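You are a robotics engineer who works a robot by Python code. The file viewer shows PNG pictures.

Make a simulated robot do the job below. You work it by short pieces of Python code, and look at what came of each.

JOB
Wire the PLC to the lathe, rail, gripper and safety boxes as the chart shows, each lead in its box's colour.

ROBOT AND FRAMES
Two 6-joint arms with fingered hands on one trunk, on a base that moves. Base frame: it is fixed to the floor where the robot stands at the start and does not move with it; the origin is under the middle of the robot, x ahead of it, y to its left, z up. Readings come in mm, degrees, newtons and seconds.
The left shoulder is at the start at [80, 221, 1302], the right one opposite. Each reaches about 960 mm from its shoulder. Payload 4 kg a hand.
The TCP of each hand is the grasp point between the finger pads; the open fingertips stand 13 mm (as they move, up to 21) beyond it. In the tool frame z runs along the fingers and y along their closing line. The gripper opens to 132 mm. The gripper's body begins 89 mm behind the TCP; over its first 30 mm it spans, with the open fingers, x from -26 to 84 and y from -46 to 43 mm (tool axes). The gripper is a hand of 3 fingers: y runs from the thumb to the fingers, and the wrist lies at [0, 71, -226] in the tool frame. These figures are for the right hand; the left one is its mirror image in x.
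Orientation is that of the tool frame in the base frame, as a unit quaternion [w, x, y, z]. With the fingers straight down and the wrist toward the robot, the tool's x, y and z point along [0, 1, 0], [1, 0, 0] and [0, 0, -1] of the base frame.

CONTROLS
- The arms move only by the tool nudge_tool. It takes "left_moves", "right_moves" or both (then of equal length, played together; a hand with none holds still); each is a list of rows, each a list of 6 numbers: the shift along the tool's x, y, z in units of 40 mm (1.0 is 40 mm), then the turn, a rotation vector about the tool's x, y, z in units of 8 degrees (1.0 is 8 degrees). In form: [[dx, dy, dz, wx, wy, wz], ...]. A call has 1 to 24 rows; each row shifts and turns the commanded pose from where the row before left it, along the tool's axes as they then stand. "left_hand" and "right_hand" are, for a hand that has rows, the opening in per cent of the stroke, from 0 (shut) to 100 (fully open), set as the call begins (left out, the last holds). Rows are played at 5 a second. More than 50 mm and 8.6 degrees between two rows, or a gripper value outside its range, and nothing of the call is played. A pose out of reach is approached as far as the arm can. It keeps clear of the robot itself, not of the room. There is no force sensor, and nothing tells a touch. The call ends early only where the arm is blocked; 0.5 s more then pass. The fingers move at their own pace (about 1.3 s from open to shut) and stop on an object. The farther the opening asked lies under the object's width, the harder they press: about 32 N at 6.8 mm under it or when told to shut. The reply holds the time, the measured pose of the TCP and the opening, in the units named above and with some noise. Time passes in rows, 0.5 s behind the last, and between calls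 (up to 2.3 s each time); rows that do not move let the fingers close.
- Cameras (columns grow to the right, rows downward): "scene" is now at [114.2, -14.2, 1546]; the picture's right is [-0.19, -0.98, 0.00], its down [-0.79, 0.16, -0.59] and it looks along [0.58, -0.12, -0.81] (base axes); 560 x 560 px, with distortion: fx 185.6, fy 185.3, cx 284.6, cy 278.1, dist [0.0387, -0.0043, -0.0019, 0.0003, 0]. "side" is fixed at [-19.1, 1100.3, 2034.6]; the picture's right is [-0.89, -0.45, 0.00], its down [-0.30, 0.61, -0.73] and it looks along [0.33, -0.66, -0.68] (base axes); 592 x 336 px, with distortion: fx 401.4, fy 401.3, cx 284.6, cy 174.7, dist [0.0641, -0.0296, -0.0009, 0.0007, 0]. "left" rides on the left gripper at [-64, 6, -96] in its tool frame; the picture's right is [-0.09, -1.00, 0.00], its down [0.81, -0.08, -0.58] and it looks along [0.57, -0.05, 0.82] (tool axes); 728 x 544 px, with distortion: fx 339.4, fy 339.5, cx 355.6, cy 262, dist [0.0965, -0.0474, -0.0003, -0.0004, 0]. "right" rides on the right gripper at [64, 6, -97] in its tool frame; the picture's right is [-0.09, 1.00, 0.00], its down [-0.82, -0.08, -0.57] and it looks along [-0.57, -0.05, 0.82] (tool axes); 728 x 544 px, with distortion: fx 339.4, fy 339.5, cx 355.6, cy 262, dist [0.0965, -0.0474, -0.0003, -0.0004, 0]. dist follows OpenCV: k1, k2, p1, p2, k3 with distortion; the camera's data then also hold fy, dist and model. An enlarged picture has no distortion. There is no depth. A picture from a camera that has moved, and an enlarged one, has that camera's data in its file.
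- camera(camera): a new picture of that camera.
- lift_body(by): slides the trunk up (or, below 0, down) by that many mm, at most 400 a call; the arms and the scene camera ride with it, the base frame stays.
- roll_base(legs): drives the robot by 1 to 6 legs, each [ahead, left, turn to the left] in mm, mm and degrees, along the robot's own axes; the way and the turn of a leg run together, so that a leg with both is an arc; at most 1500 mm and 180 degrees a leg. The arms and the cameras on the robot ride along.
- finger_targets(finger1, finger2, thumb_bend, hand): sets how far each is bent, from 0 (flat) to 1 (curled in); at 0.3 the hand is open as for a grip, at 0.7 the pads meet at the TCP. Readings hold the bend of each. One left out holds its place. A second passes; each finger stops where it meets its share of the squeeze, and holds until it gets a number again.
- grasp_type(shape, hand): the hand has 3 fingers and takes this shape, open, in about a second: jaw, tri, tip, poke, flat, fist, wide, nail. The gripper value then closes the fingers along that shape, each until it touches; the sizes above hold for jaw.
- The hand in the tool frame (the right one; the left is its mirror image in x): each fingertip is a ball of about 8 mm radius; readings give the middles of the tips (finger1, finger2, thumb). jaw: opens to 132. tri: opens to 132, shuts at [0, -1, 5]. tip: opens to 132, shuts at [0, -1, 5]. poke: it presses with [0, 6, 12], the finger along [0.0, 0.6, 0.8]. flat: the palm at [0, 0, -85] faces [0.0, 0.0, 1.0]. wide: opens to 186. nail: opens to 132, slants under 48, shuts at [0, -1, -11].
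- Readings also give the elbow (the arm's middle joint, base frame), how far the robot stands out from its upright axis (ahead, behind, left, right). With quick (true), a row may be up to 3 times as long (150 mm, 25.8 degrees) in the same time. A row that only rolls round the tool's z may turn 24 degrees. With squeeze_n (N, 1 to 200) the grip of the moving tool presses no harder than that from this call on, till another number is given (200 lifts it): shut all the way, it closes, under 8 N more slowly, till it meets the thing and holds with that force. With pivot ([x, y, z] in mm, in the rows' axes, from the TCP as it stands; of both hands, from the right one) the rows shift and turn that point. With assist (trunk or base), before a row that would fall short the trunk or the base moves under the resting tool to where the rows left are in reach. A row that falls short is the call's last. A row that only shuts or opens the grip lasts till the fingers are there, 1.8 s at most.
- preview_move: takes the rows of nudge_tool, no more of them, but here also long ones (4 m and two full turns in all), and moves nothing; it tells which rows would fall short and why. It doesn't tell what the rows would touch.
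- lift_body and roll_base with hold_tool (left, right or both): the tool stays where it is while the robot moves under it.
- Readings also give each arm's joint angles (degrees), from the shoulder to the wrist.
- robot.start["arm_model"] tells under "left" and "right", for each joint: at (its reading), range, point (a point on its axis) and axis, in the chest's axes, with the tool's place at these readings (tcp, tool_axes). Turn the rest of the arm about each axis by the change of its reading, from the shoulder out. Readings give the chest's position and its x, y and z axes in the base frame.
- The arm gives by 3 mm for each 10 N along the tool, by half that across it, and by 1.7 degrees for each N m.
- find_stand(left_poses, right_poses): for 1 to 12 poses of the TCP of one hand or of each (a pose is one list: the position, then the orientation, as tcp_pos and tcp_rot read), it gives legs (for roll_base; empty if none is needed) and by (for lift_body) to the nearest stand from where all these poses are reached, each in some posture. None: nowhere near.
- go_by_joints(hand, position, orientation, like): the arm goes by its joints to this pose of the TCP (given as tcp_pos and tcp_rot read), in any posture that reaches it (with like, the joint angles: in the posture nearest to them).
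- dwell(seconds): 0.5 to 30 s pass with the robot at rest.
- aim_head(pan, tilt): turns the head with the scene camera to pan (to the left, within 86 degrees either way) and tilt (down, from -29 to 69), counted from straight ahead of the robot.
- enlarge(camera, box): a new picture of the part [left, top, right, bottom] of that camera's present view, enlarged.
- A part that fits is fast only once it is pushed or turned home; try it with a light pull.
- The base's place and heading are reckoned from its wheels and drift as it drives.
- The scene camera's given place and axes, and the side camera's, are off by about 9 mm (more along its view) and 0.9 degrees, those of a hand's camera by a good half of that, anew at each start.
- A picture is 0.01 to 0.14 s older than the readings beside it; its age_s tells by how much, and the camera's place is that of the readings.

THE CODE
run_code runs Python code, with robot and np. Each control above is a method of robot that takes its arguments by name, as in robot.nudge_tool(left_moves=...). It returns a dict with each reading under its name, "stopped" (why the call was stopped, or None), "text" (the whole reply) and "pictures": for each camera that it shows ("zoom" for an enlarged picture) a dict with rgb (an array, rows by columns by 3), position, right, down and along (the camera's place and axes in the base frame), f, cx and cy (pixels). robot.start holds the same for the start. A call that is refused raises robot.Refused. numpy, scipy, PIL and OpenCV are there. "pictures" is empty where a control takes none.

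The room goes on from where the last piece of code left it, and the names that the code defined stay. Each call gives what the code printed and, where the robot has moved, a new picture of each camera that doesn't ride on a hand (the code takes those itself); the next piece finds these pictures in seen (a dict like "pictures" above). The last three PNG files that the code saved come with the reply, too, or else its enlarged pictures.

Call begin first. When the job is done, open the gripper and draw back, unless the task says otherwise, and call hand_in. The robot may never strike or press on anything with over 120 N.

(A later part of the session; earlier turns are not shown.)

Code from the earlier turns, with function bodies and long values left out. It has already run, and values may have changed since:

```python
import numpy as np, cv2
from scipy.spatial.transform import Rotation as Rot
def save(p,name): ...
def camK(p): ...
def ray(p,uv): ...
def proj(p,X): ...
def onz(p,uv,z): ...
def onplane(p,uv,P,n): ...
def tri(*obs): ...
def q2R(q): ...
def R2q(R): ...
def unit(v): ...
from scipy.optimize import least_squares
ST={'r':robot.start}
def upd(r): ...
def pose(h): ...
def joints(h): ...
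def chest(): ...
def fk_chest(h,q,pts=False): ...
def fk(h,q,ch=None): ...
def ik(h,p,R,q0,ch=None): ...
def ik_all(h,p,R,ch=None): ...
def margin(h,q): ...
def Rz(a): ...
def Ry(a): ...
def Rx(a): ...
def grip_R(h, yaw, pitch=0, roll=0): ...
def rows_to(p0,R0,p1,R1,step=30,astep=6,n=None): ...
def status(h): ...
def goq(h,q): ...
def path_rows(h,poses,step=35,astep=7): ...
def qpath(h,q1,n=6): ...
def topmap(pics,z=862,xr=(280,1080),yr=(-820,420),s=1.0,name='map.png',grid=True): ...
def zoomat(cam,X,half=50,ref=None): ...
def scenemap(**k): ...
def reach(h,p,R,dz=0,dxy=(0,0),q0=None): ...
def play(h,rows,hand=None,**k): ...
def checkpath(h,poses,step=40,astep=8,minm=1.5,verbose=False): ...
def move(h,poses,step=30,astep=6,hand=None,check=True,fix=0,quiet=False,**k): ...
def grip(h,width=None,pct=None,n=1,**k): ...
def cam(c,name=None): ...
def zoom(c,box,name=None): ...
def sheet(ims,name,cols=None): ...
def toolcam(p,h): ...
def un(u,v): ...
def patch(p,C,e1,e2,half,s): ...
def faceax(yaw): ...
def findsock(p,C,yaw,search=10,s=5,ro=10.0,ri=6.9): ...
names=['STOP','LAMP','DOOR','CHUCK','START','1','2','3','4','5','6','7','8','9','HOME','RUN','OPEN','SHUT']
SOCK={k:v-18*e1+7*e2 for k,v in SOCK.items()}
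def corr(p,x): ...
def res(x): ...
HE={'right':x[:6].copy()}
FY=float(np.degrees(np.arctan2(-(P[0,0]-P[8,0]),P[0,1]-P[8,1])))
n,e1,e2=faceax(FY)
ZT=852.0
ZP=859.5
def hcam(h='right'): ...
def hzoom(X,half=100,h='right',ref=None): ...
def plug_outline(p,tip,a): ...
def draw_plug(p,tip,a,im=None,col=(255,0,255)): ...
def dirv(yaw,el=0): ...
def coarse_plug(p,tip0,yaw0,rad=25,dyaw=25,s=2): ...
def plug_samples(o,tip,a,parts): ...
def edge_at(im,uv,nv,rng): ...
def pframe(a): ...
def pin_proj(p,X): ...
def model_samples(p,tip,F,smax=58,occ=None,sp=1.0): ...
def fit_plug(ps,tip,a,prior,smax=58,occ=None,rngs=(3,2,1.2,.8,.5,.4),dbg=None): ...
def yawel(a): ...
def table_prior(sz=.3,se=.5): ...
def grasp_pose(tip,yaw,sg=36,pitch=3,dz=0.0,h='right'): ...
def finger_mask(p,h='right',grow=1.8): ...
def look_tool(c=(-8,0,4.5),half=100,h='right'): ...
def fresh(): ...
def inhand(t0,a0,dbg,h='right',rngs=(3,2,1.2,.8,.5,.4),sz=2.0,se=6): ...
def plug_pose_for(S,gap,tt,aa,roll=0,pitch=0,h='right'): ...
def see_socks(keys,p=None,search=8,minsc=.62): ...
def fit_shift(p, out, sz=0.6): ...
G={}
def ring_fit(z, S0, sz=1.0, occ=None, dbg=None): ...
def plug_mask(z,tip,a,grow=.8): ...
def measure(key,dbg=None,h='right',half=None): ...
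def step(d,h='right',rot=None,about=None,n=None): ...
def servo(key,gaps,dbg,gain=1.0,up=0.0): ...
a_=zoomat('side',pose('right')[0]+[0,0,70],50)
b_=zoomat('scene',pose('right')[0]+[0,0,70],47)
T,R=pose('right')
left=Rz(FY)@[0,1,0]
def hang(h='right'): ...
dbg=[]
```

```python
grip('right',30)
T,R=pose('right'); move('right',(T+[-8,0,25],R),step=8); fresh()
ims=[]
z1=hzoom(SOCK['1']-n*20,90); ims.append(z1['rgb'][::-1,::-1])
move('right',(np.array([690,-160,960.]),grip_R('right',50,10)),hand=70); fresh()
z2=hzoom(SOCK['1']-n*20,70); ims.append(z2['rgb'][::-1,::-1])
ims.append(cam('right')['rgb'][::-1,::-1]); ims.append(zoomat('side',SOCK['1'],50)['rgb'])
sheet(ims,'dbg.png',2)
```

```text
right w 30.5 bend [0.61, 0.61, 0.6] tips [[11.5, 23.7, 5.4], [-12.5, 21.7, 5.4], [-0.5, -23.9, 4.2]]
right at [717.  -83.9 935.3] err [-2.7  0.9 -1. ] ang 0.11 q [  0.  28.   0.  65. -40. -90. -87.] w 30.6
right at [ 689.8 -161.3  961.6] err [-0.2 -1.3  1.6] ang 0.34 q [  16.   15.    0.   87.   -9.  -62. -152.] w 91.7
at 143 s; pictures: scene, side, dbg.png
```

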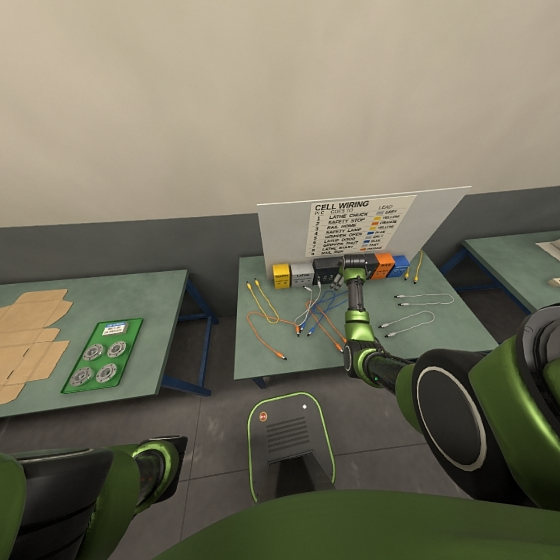

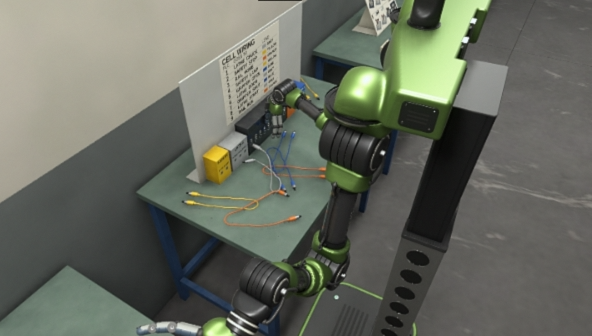

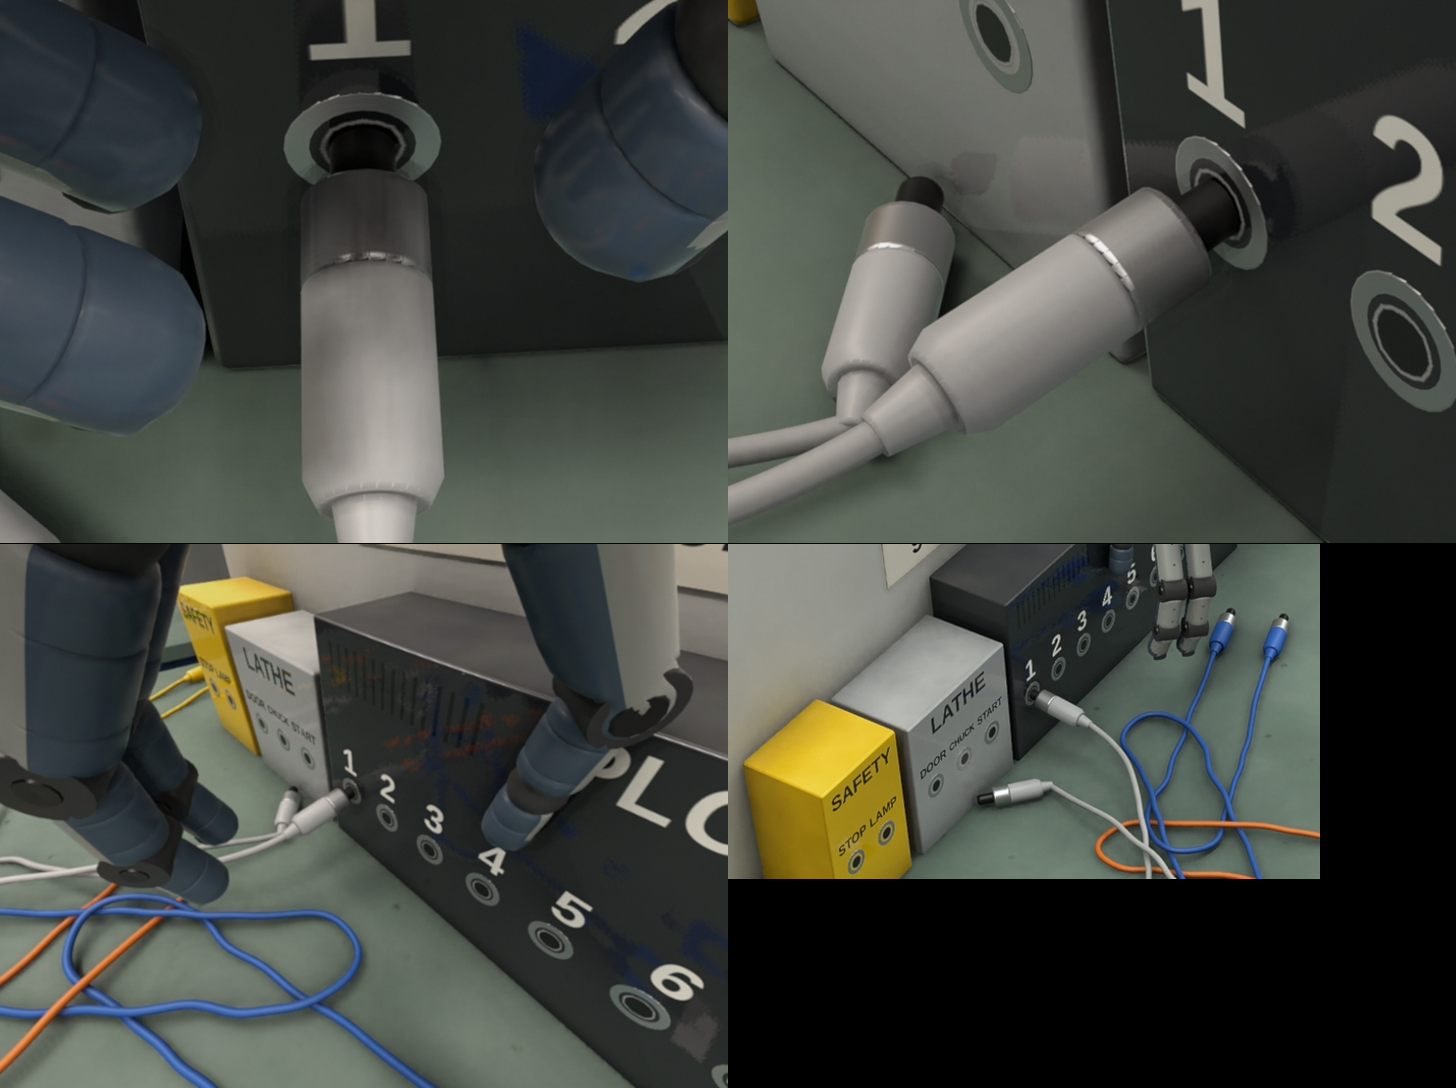

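```python
def seat(z,key,d0=3,occ=None,dbg=None,search=True):
    n,e1,e2=faceax(FY)
    X,sc,_,xy=findsock(z,SOCK[key],FY,4)
    if sc<.3: X=SOCK[key]
    best=None
    for d in ([d0] if not search else [2,5,8,11]):
        dd=[]
        pr=lambda t,a:np.r_[np.dot(t-X,e1)/.7,(t-X)[2]/.7,np.degrees(np.dot(a,e1))/2,np.degrees(a[2])/2]
        m=np.zeros(z['rgb'].shape[:2],np.uint8) if occ is None else occ.astype(np.uint8)
        t=np.linspace(0,6.28,20); cv2.fillConvexPoly(m,cv2.convexHull(pin_proj(z,np.concatenate([X+n*s+4.6*(np.cos(t)[:,None]*e1+np.sin(t)[:,None]*e2) for s in (0,14)])).astype(np.int32)),1)
        tip,a,inl=fit_plug(z,X+n*d,n,pr,occ=m>0,dbg=dd,rngs=(2,1.2,.6,.4))
        if best is None or inl>best[2]: best=(tip,a,inl,dd[0])
    tip,a,inl,im=best; im=np.ascontiguousarray(im)
    S,ok=ring_fit(z,X,.7,plug_mask(z,tip,a)|(occ if occ is not None else False),im)
    e=tip-S; yw,el=yawel(a)
    print('%s depth %.1f right %.1f up %.1f yaw %.1f el %.1f inl %.2f ring %d'%(key,e@n,e@e1,e[2],yw-FY,el,inl,ok),S)
    if dbg is not None: dbg.append(im)
    return tip,a,S
dbg=[]; seat(z1,'1',dbg=dbg); seat(z2,'1',dbg=dbg); sheet(dbg,'dbg.png')
```

```text
1 depth 3.8 right -0.0 up -0.1 yaw -0.7 el 3.2 inl 0.88 ring 73 [747.8 -87.5 901.5]
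1 depth 2.9 right 1.9 up 1.1 yaw 0.8 el 1.6 inl 0.47 ring 64 [749.2 -86.7 901.9]
at 143 s; pictures: dbg.png
```

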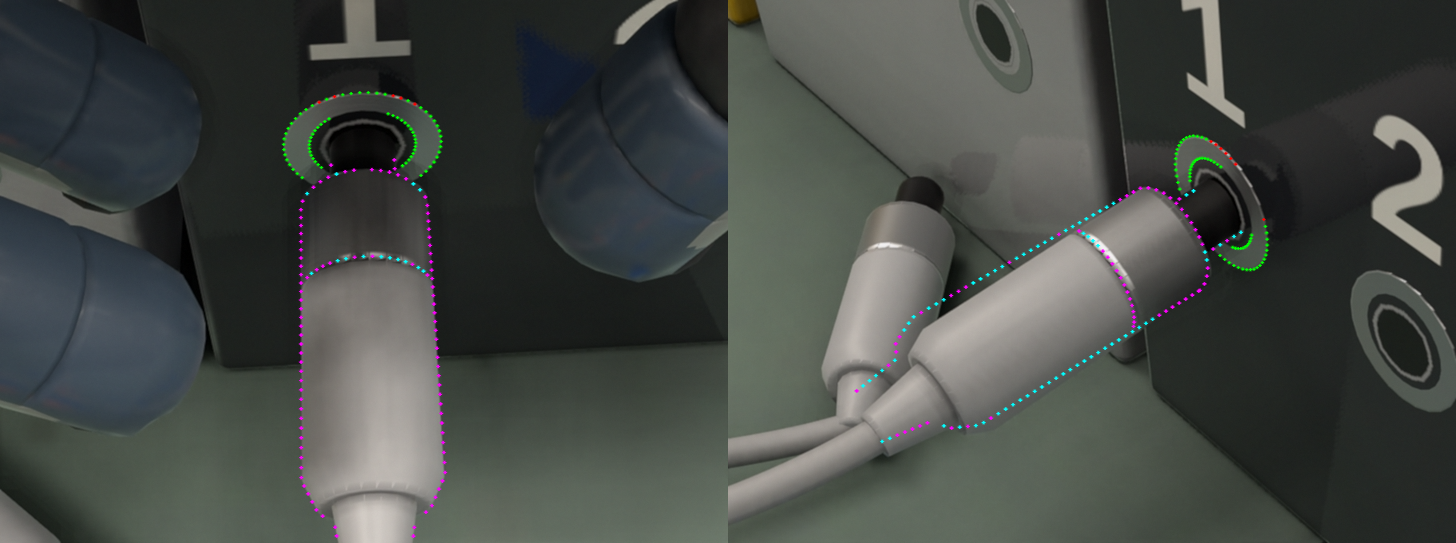

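```python
def pinmask(z,X):
    n,e1,e2=faceax(FY); m=np.zeros(z['rgb'].shape[:2],np.uint8); t=np.linspace(0,6.28,20)
    cv2.fillConvexPoly(m,cv2.convexHull(pin_proj(z,np.concatenate([X+n*s+4.6*(np.cos(t)[:,None]*e1+np.sin(t)[:,None]*e2) for s in (0,14)])).astype(np.int32)),1); return m>0
S1_=np.array([747.8,-87.5,901.5]); S2_=np.array([749.2,-86.7,901.9])
z2s=dict(z2); z2s['position']=z2['position']+S1_-S2_
for el in (0,3,6,9):
    dbg=[]
    tip,a,inl=fit_plug([z1,z2s],S1_+n*3.5,dirv(FY,el),lambda t,a:(t-S1_)/5,occ=[pinmask(z1,S1_),pinmask(z2s,S1_)],dbg=dbg)
    e=tip-S1_; print(el,e@n,e@e1,e[2],np.array(yawel(a))-[FY,0],inl)
    if el==6: sheet(dbg,'dbg.png')
```

```text
0 4.8201034394054165 0.08630676435918365 0.31775939460123936 [-0.9  7.6] 0.8906882591093117
3 4.822941724263569 0.06956425928437793 0.3164216170274585 [-0.9  7.6] 0.8906882591093117
6 4.81603049512373 0.07037776097612394 0.30550962892016287 [-0.9  7.6] 0.8987854251012146
9 4.826007319020601 0.06707319123345906 0.31433665179440595 [-0.8  7.6] 0.8744939271255061
at 143 s; pictures: dbg.png
```

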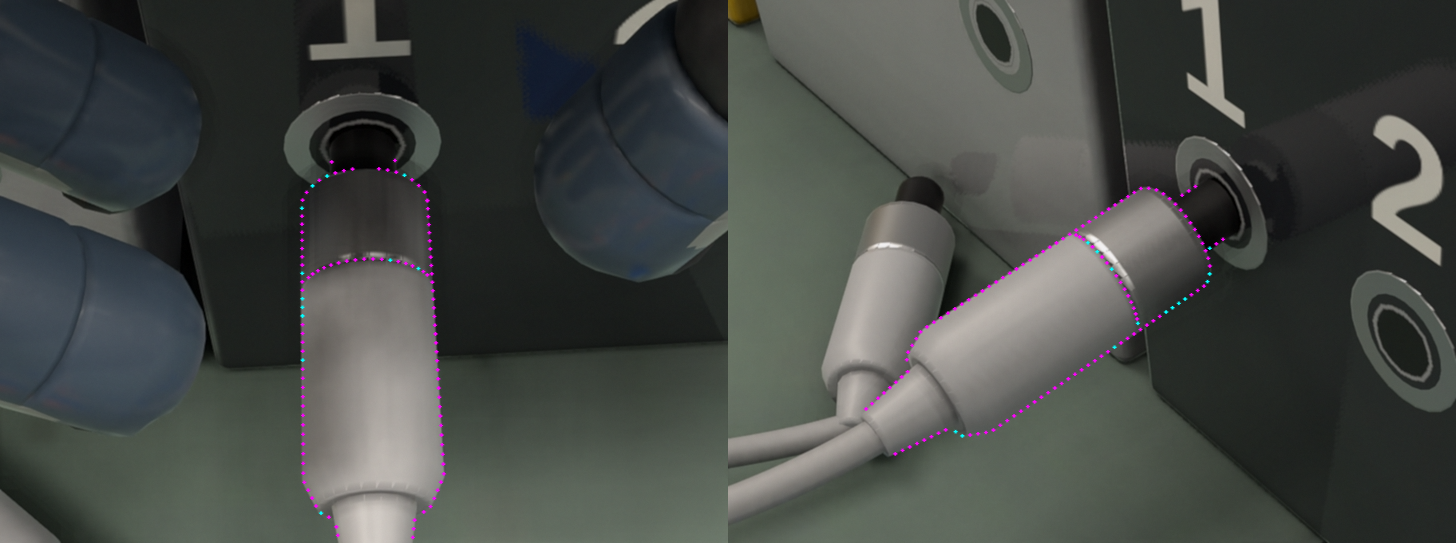

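```python
tipw=SOCK['1']*0+np.array([748.4,-86.9,902.2])+(tip-S1_); aw=a.copy(); SOCK['1']=np.array([748.4,-86.9,902.2])
def regrip_pose(tip,a,sg=33.5,rel=6,roll=0,zt=4.0,h='right'):
    yw,el=yawel(a); R=Rz(yw)@Ry(-el)@grip_R(h,0,rel,roll)
    return tip-a*sg-R@np.array([0,-0.5,zt]),R
Pg,Rg=regrip_pose(tipw,aw)
move('right',[(Pg+[-15,-20,60],grip_R('right',15,12)),(Pg+[-6,0,28],Rg)],hand=30/1.32,step=20); fresh()
z3=hzoom(SOCK['1']-n*22,100); dbg=[]
X,sc,_,_=findsock(z3,SOCK['1'],FY,4); S3,ok=ring_fit(z3,X,.7,plug_mask(z3,tipw,aw,1.5)|finger_mask(z3)); print(S3,ok)
tipw=tipw+S3-SOCK['1']; SOCK['1']=S3
Pg,Rg=regrip_pose(tipw,aw)
move('right',(Pg+[-1,0,5],Rg),step=8); move('right',(Pg,Rg),step=3); fresh()
T,R=pose('right'); print('plug in tool',R.T@(tipw-aw*33.5-T))
z=look_tool(); save(draw_plug(z,tipw,aw)[::-1,::-1],'dbg.png')
```

```text
right at [714.4 -83.3 929.7] err [ 1.2  0.4 -0.3] ang 0.32 q [ -0.  21.   0.  73. -41. -86. -80.] w 29.4
[748.3 -87.  902.2] 53
right at [717.5 -83.2 908.4] err [-0.7  0.6  1.4] ang 0.42 q [  0.  22.   0.  68. -41. -83. -77.] w 29.4
right at [717.8 -83.3 900.6] err [-1.4  0.5 -1.4] ang 0.17 q [ -0.  22.   0.  66. -42. -82. -76.] w 29.4
plug in tool [-1.9 -0.5  2.7]
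at 149 s; pictures: scene, side, dbg.png
```

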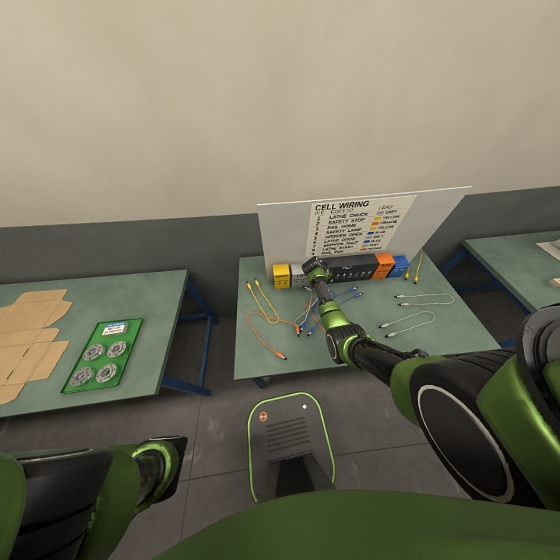

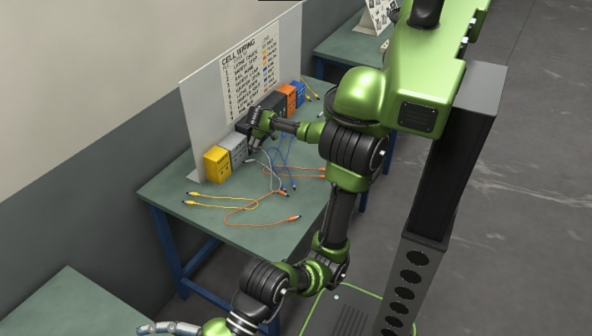

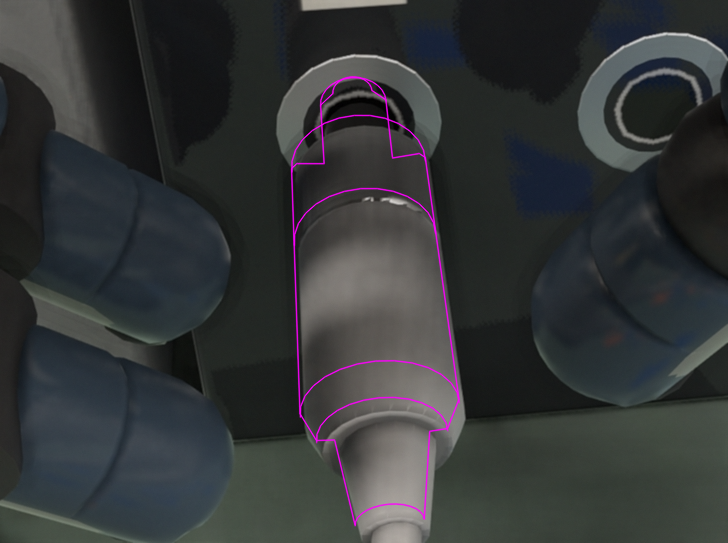

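```python
def rel_plug(tipw,aw,dbg,key='1'):
    T,R=pose('right'); z=look_tool(); oc=finger_mask(z)
    X,sc,_,_=findsock(z,SOCK[key],FY,4); X=X if sc>.3 else SOCK[key]
    S,ok=ring_fit(z,X,1.0,plug_mask(z,tipw+X-SOCK[key],aw,1.5)|oc)
    t0=tipw+S-SOCK[key]
    tip,a,inl=fit_plug(z,t0,aw,lambda t,a:np.r_[(t-t0)/1.5,np.degrees(a[2]-aw[2])/.7],occ=oc|pinmask(z,S),dbg=dbg,rngs=(1.5,1,.6,.4))
    tt,aa=R.T@(tip-T),R.T@a; c=tt-aa*(tt[0]/aa[0]); e=tip-S
    print('ring',S,ok,'depth %.1f up %.1f el %.1f inl %.2f'%(e@n,e[2],yawel(a)[1],inl),'tt',tt,'c',c[1:])
    G.update(tt=tt,aa=aa); return tip,a,S
dbg=[]; tip,a,S=rel_plug(tipw,aw,dbg); sheet(dbg,'dbg.png')
```

```text
ring [747.8 -87.4 901.1] 49 depth 3.8 up 0.9 el 7.3 inl 0.90 tt [-33.7  -1.    6.4] c [-0.9  2.6]
at 149 s; pictures: dbg.png
```

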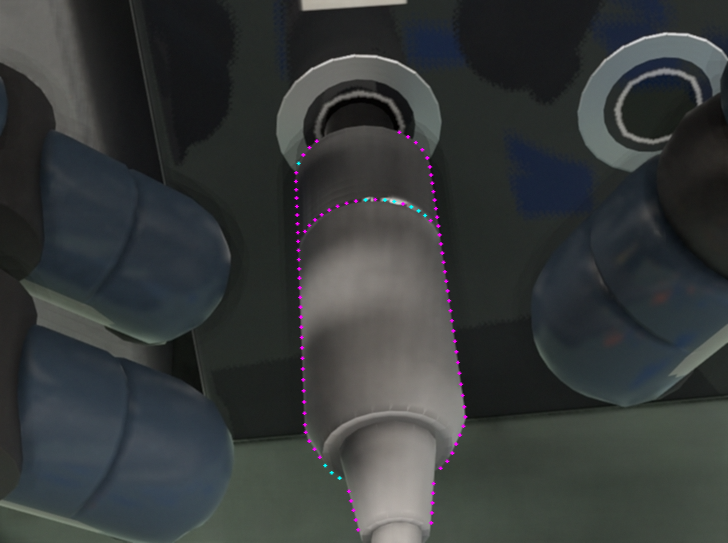

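```python
grip('right',pct=0,squeeze_n=15); fresh(); print(pose('right')[0],hang(),ST['r']['right_fingertips'])
dbg=[]; SOCK['1']=S.copy(); e,tip,a=measure('1',dbg)
step(np.zeros(3),rot=np.radians(7)*left,about=SOCK['1'],n=4); fresh(); print(pose('right')[0],hang()); e,tip,a=measure('1',dbg)
step(n*4,n=2); fresh(); print(pose('right')[0],hang()); e,tip,a=measure('1',dbg)
sheet(dbg,'dbg.png',2)
```

```text
right w 10.7 bend [0.67, 0.67, 0.67] tips [[12.1, 12.3, 5.3], [-12.5, 13.4, 4.5], [-0.2, -12.6, 2.6]]
[717.7 -83.4 900.2] roll -0.3 pitch 13.7 yaw -0.7 [[12.1, 12.3, 5.3], [-12.5, 13.4, 4.5], [-0.2, -12.6, 2.6]]
1 gap -5.0 right -0.1 up -0.4 | yaw -0.7 el 6.2 | tip [-34.5  -1.3   7. ] inl 0.86 ring 64 (0.36) S [747.6 -87.3 901.2] w 10.9
[720.4 -84.8 903.7] roll -0.1 pitch 6.7 yaw -0.7
1 gap -5.4 right -0.1 up 0.0 | yaw -0.8 el 0.3 | tip [-33.7   1.    6. ] inl 0.84 ring 53 (0.32) S [749.2 -86.3 901.6] w 11.0
[720.5 -84.9 905. ] roll -0.1 pitch 6.5 yaw -0.6
1 gap -6.5 right -0.1 up -0.4 | yaw -0.4 el 0.4 | tip [-35.2   0.5   6.2] inl 0.76 ring 48 (0.24) S [749.6 -86.9 902.5] w 11.2
at 154 s; pictures: scene, side, dbg.png
```

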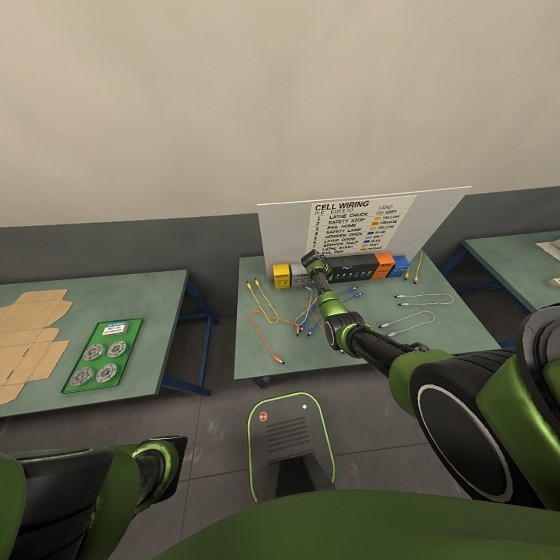

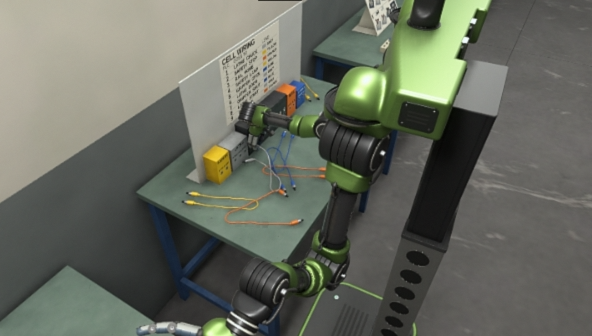

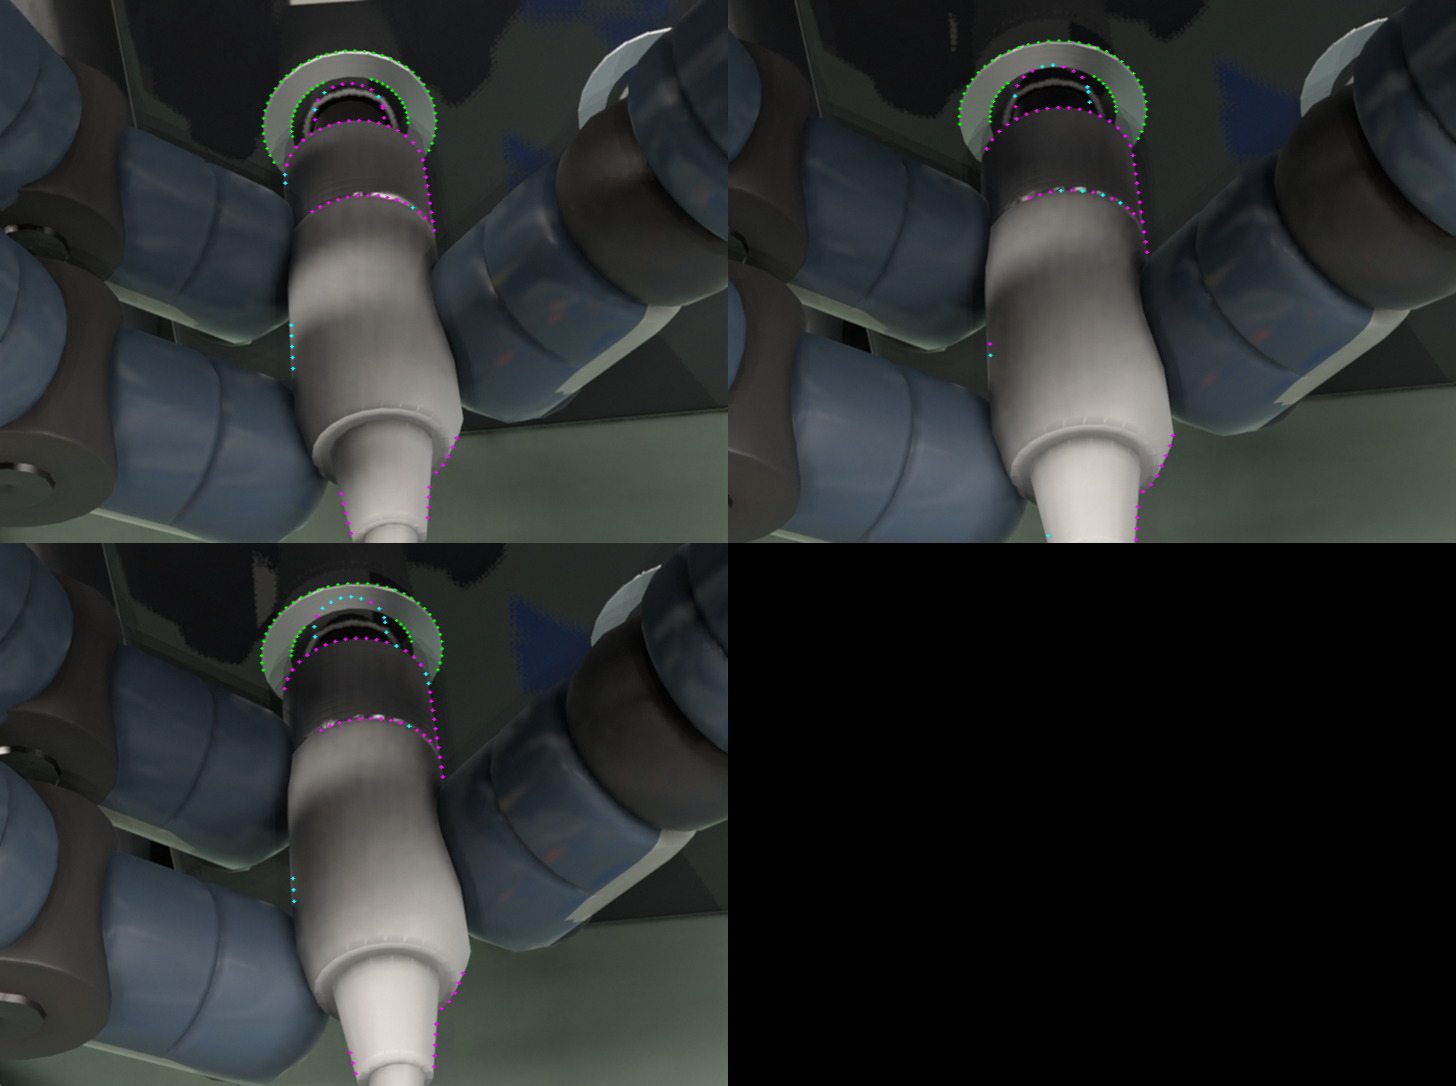

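```python
dbg=[]
for i in range(3):
    step(n*3,n=2); fresh(); print(pose('right')[0],hang()); e,tip,a=measure('1',dbg)
    if e@n<-11.3 or ST['r']['right_grip_width']<8: break
sheet(dbg,'dbg.png',2)
```

```text
[722.  -85.  905.3] roll -0.1 pitch 6.3 yaw -0.7
1 gap -6.4 right 0.1 up -0.7 | yaw -0.4 el 1.3 | tip [-33.6   0.7   5.9] inl 0.73 ring 31 (0.21) S [749.6 -86.9 902.5] w 11.4
[722.6 -84.9 903.8] roll -0.1 pitch 6.2 yaw -0.7
1 gap -9.1 right 0.8 up -0.6 | yaw -0.7 el 3.2 | tip [-35.9   1.3   4.6] inl 0.72 ring 31 (0.19) S [749.6 -86.9 902.5] w 11.4
[727.2 -84.5 902.6] roll -0.1 pitch 6.3 yaw -0.7
1 gap -13.3 right -0.4 up -3.9 | yaw -0.4 el 10.4 | tip [-36.   -0.7   0.2] inl 0.61 ring 15 (0.11) S [749.6 -86.9 902.5] w 11.5
at 158 s; pictures: scene, side, dbg.png
```

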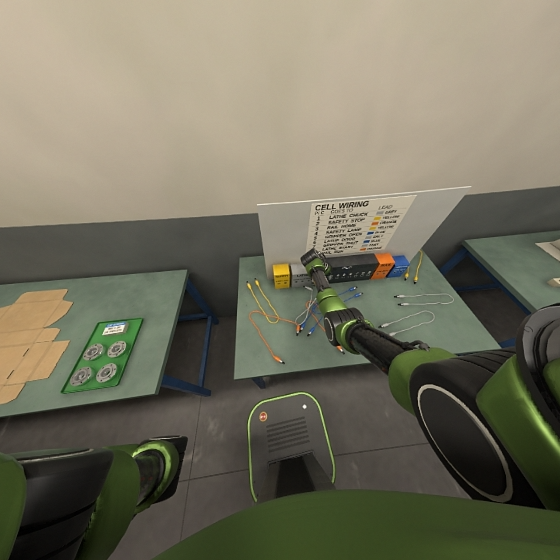

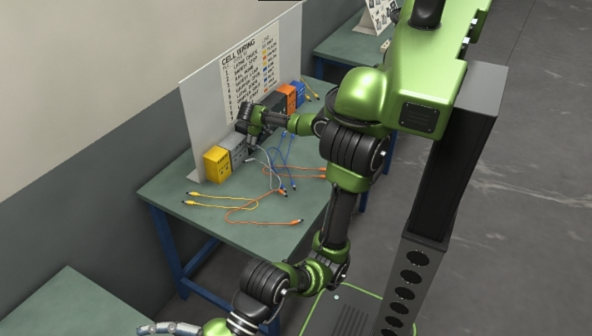

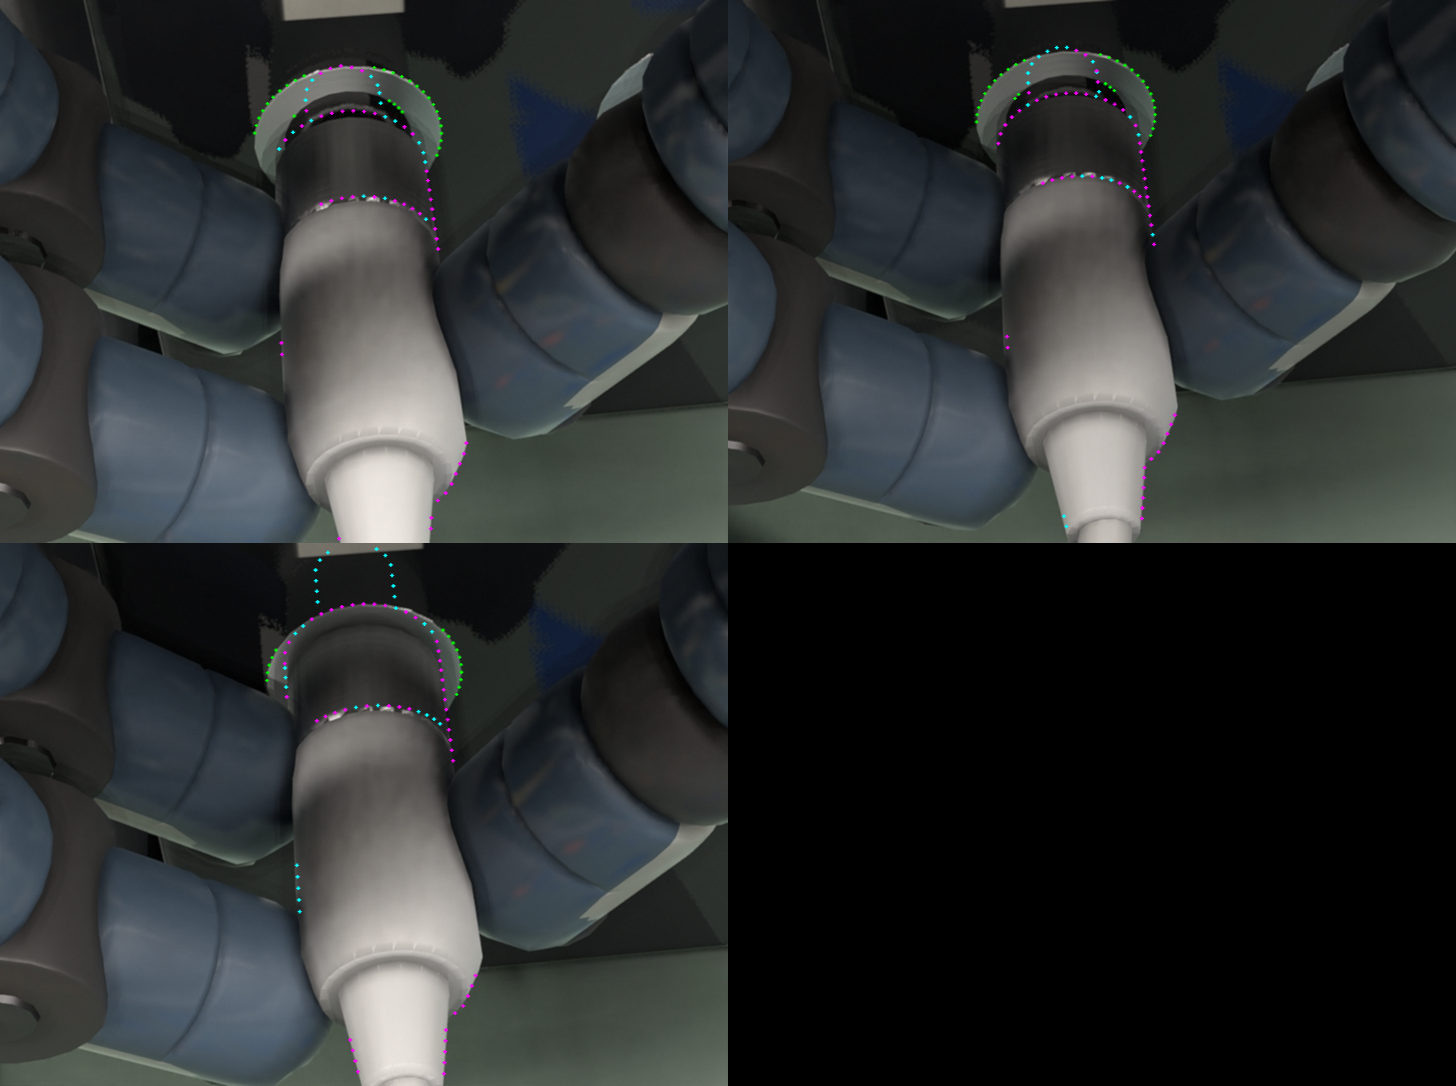

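```python
step(n*2,n=2); fresh(); print(pose('right')[0],hang()); ims=[look_tool()['rgb'][::-1,::-1]]
for i in range(3):
    step(-n*2.5,n=1); print(pose('right')[0],hang())
ims.append(look_tool()['rgb'][::-1,::-1])
grip('right',26); print(pose('right')[0])
T,R=pose('right'); move('right',(T+[-8,0,28],R),step=8); fresh()
z1=hzoom(SOCK['1']-n*20,90); ims.append(z1['rgb'][::-1,::-1])
move('right',(np.array([695,-160,960.]),grip_R('right',55,10)),hand=70); fresh()
z2=hzoom(SOCK['1']-n*20,70); ims.append(z2['rgb'][::-1,::-1])
sheet(ims,'dbg.png',2)
```

```text
[727.8 -85.3 904. ] roll -0.1 pitch 6.2 yaw -0.6
[727.7 -85.1 904. ] roll -0.1 pitch 6.3 yaw -0.7
[727.4 -85.  904.1] roll -0.1 pitch 6.4 yaw -0.7
[727.  -84.8 904.4] roll -0.2 pitch 6.8 yaw -0.7
right w 26.2 bend [0.62, 0.62, 0.62] tips [[11.7, 20.9, 5.5], [-12.0, 21.6, 5.5], [0.3, -21.5, 2.9]]
[726.1 -85.  906. ]
right at [717.2 -83.3 931.6] err [-0.9  1.7 -2.4] ang 0.11 q [  0.  26.   0.  66. -40. -90. -83.] w 26.2
right at [ 687.9 -160.1  959. ] err [-7.1 -0.1 -1. ] ang 0.92 q [  17.   15.    0.   86.   -5.  -60. -157.] w 91.4
at 168 s; pictures: scene, side, dbg.png
```

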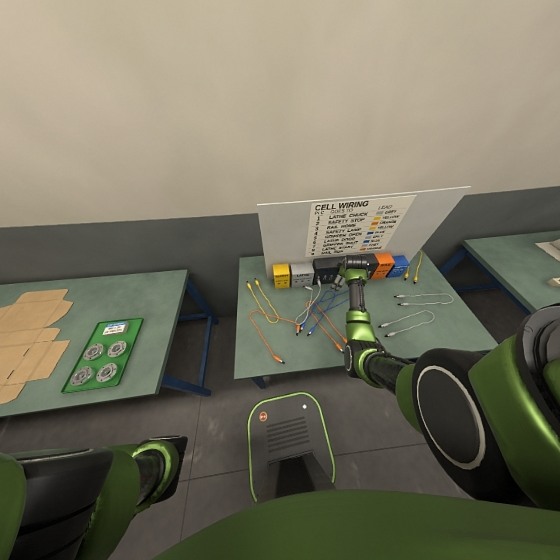

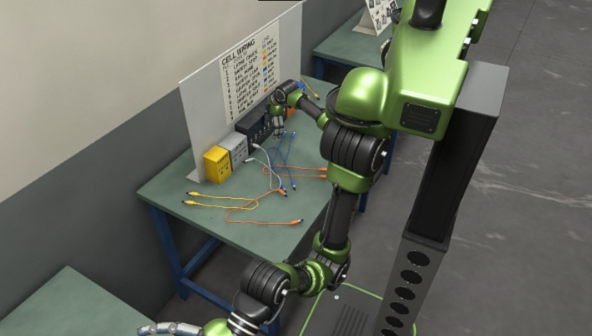

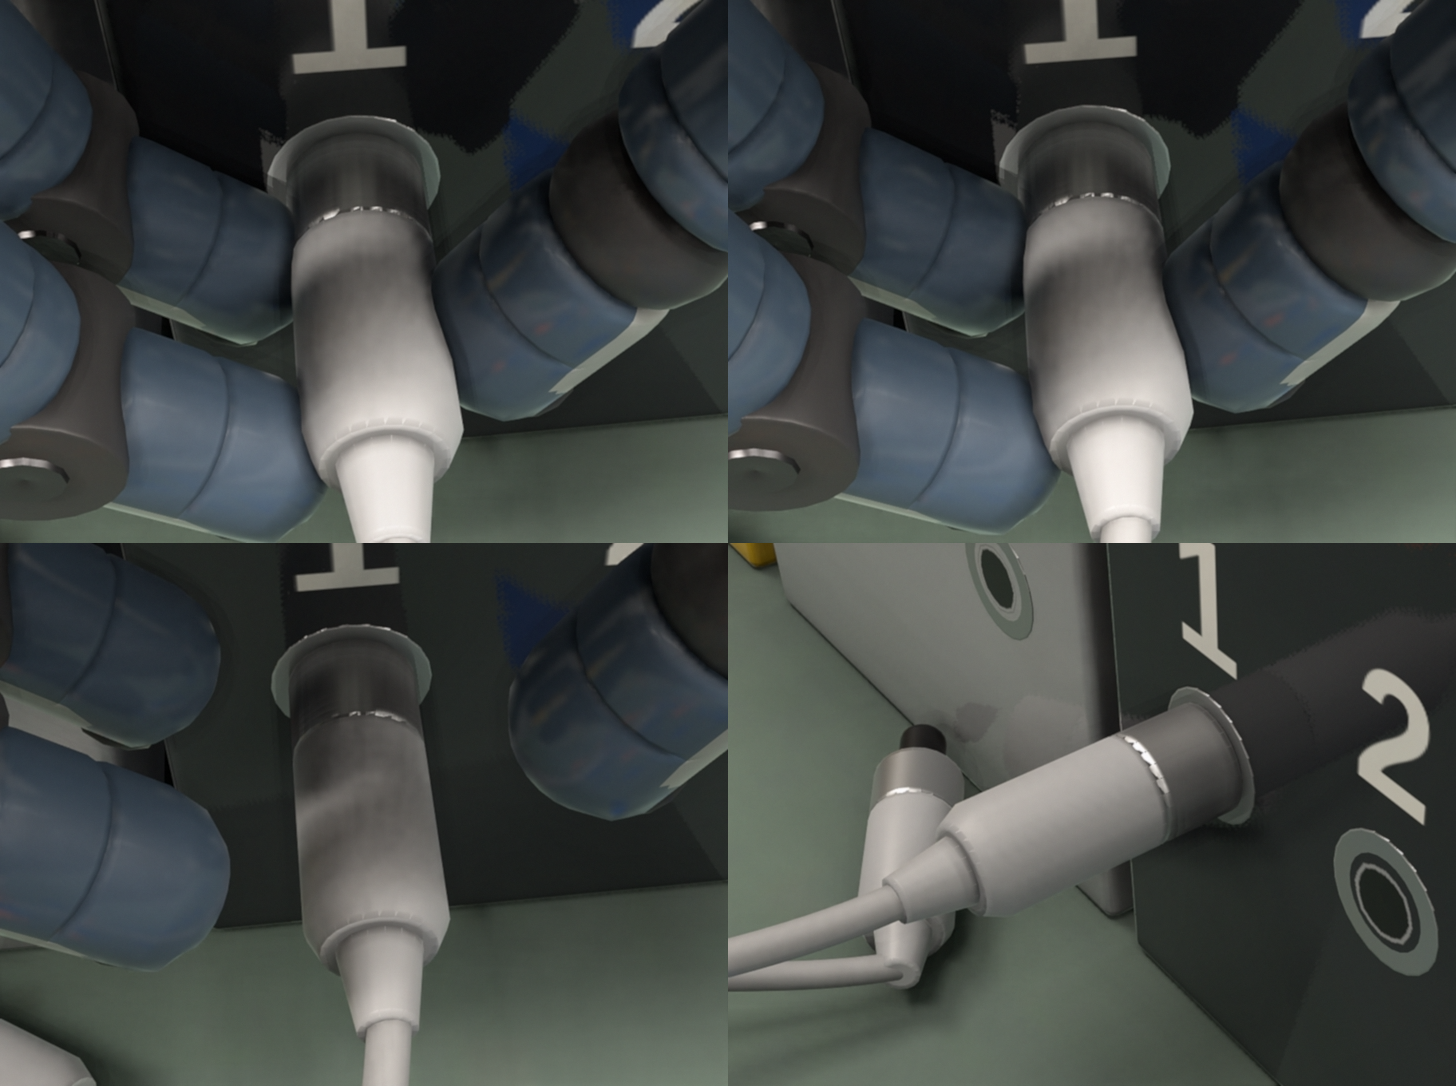

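```python
lib11=r'''
BOXES=[(-240,-158,979),(-146,-31,966),(-21,301,998),(310,391,998),(405,486,959)]
PLUGGED=[]
def hand_spheres(w,h='right'):
    y0=w/2+8; S=[]
    for x,sg in ((12,1),(-12,1),(0,-1)):
        pts=[(y0,4.6,8),(max(y0+2,31+(y0-16)*.7),-17,10),(42+(y0-16)*.4,-46,12),(33,-92,13)]
        for (a,b) in zip(pts[:-1],pts[1:]):
            for f in (0,.33,.66):
                y,z,r=np.array(a)*(1-f)+np.array(b)*f; S.append((x,sg*y,z,r))
    for x in (-14,14):
        for y in (-30,0,30):
            for z in (-100,-125): S.append((x,y,z,14))
    S+=[(64,6,-97,22),(45,6,-125,18),(0,25,-165,42),(0,71,-226,62)]
    S=np.array(S,float)
    if h=='left': S[:,0]*=-1
    return S
def clearance(T,R,w,h='right',skip=None):
    S=hand_spheres(w,h); C=T+S[:,:3]@R.T; r=S[:,3]; n,e1,e2=faceax(FY); O=SOCK['1']
    u=(C-O)@e1; d=(C-O)@n; z=C[:,2]; out={}
    def boxd(u0,u1,d0,d1,z1):
        q=np.c_[np.maximum(u0-u,u-u1),np.maximum(d0-d,d-d1),z-z1]
        return float((np.linalg.norm(np.maximum(q,0),axis=1)+np.minimum(q.max(1),0)-r).min())
    out['box']=min(boxd(a,b,0,72,t) for a,b,t in BOXES)
    out['board']=boxd(-290,530,70,170,1420); out['table']=float((z-r).min()-ZT)
    pl=999
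    for k in PLUGGED:
        if k==skip: continue
        for s0,s1,rr in ((0,36,7.4),(36,55,4)):
            t=np.clip((SOCK[k]-C)@n,s0,s1); pl=min(pl,float((np.linalg.norm(SOCK[k]-t[:,None]*n-C,axis=1)-r-rr).min()))
    out['plug']=pl
    return out
def path_clear(h,poses,w,skip=None):
    p,R=pose(h); worst={}
    for p1,R1 in poses:
        p1=np.array(p1,float); rv=Rot.from_matrix(R.T@R1).as_rotvec(); m=max(1,int(np.ceil(max(np.linalg.norm(p1-p)/8,np.degrees(np.linalg.norm(rv))/4))))
        for i in range(1,m+1):
            for k,v in clearance(p+(p1-p)*i/m,R@Rot.from_rotvec(rv*i/m).as_matrix(),w,h,skip).items(): worst[k]=min(worst.get(k,999),v)
        p,R=p1,R1
    return {k:round(v,1) for k,v in worst.items()}
def go(poses,h='right',minc=4,mint=-3,skip=None,**k):
    if isinstance(poses,tuple): poses=[poses]
    w=max(ST['r'][h+'_grip_width'],(k.get('hand') or 0)*1.32); c=path_clear(h,poses,w,skip)
    if min(c['box'],c['board']-10,c['plug'])<minc or c['table']<mint: raise RuntimeError('clearance '+str(c))
    return move(h,poses,**k)
'''
open('lib11.py','w').write(lib11); exec(lib11)
PLUGGED.append('1')
print(clearance(*pose('right'),91.4))
T,R=pose('right'); move('right',(T-n*30+[0,0,10],R))
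go((np.array([660,-20,955.]),grip_R('right',10,0)),hand=60); fresh()
p=hcam(); save(p['rgb'][::-1,::-1],'right.png')
z=hzoom([715,-15,ZP],130,ref=p); sc,tip,yaw=coarse_plug(z,[745,0],35,rad=25,dyaw=30); dbg=[]
tip,a,inl=fit_plug(z,tip-dirv(yaw),dirv(yaw),table_prior(),dbg=dbg); print(sc,tip,yawel(a),inl,'gap',(SOCK['1']-tip)@n); sheet(dbg,'dbg.png')
```

```text
{'box': 0.7525249484034813, 'board': 70.75252494840348, 'table': 91.01854312322826, 'plug': 66.25601721253526}
right at [ 664.  -161.   972.8] err [ 8.1 -3.1  4.8] ang 0.71 q [  18.   12.    0.   94.   -4.  -64. -159.] w 93.9
right at [661.1 -18.4 952.9] err [ 1.1  1.6 -2.1] ang 0.43 q [ -7.  19.   0.  81. -40. -96. -99.] w 79.6
1.6376268863677979 [750.9  -5.  859.4] (52.79476880408418, -0.027858280210392074) 0.896551724137931 gap 4.943813711994302
at 172 s; pictures: scene, side, right.png, dbg.png
```

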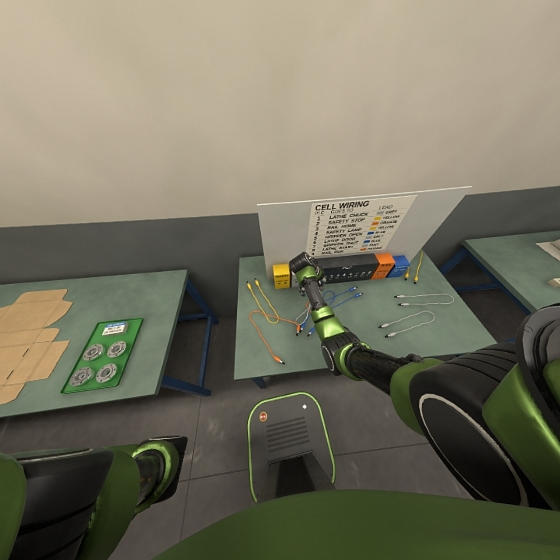

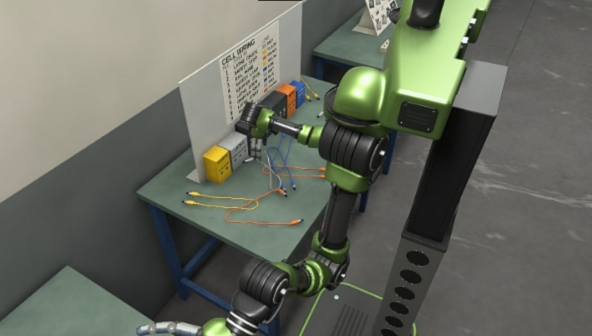

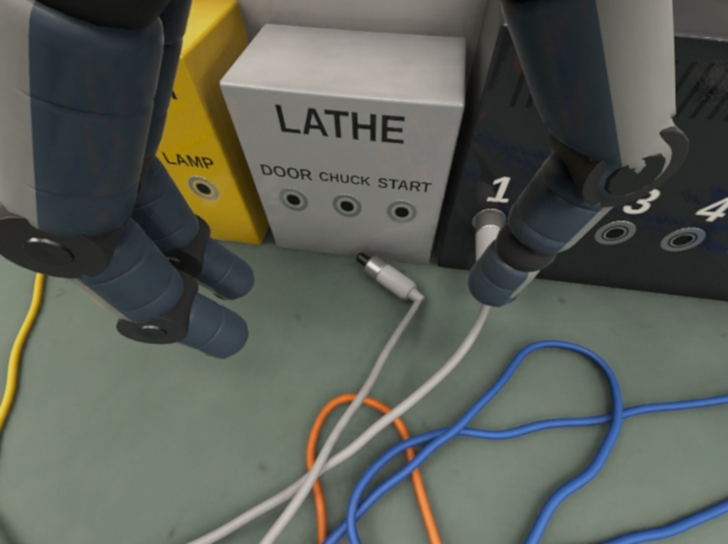

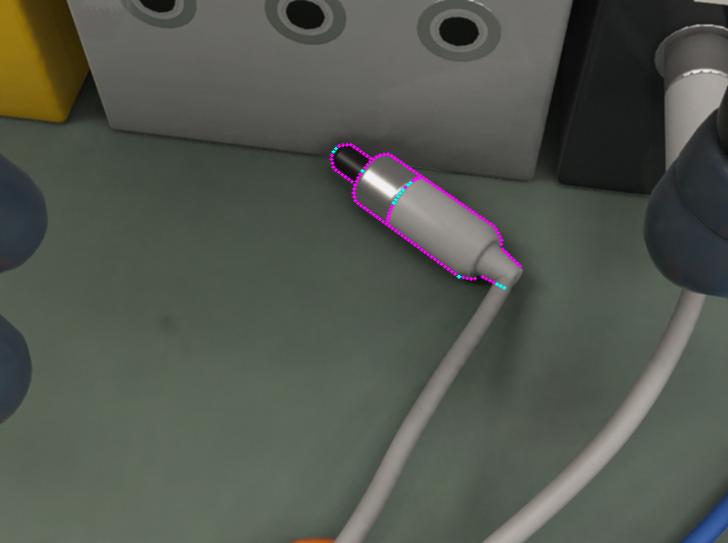

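```python
pA=hzoom([660,-10,860],200)
go((np.array([640,-120,985.]),grip_R('right',60,15)),hand=40); fresh()
pB=hcam(); 
go((np.array([560,-330,1080.]),grip_R('right',10,20))); fresh()
ref=cam('scene')
zs=[zoomat('scene',SOCK[k],47,ref) for k in ('LAMP','5','OPEN')]
OBS=[]
for zz in zs:
    for k in names:
        u=proj(zz,SOCK[k]-e1*(-15))
        if 20<u[0]<540 and 20<u[1]<540 and k!='1':
            X,sc,_,xy=findsock(zz,SOCK[k]+e1*12+[0,0,6],FY,13,3)
            if sc>.5: OBS.append((zz,k,proj(zz,X))); print(k,np.round(xy,1),round(sc,2),end='; ')
f=lambda x:np.r_[np.concatenate([(proj(corr(zz,x),SOCK[k])-uv)/.5 for zz,k,uv in OBS]),x/[6,6,9,.9,.9,.9]]
s=least_squares(f,np.zeros(6),loss='soft_l1'); HE['scene']=s.x; print(s.x,np.abs(f(s.x)[:-6]).max()*.5)
def scenemap(xs=(450,780),ys=(250,0,-250,-550),**k):
    ref=cam('scene'); pics=[corr(zoomat('scene',[x,y,860],48,ref),HE['scene']) for x in xs for y in ys]
    k.setdefault('z',857); topmap(pics,**k); return pics
pics=scenemap(); save(pB['rgb'][::-1,::-1],'right.png')
```

```text
right at [ 642.2 -120.6  984.9] err [ 2.2 -0.6 -0.1] ang 0.28 q [  18.    6.    0.  102.    3.  -66. -162.] w 51.5
right at [ 559.  -327.9 1081.2] err [-1.   2.1  1.2] ang 0.21 q [  40.   11.    0.  112.  -12.  -81. -135.] w 51.5
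STOP [4.3 4.7] 0.74; LAMP [5.3 4.7] 0.75; DOOR [7.  4.9] 0.78; CHUCK [8.1 5. ] 0.75; 2 [9.7 4.5] 0.74; DOOR [7.  4.8] 0.74; CHUCK [8.  4.9] 0.72; 2 [9.7 4.4] 0.81; 3 [10.2  4.3] 0.76; 4 [11.   4.2] 0.78; 5 [11.8  4.1] 0.75; 6 [12.9  4.2] 0.72; 7 [14.  4.] 0.75; 6 [12.9  4.2] 0.72; 7 [14.  4.] 0.77; SHUT [-13.5   4. ] 0.6; [-35.7   1.2  28.1  -0.1   1.1  -0. ] 27.46409303167661
at 178 s; pictures: scene, side, map.png, right.png
```

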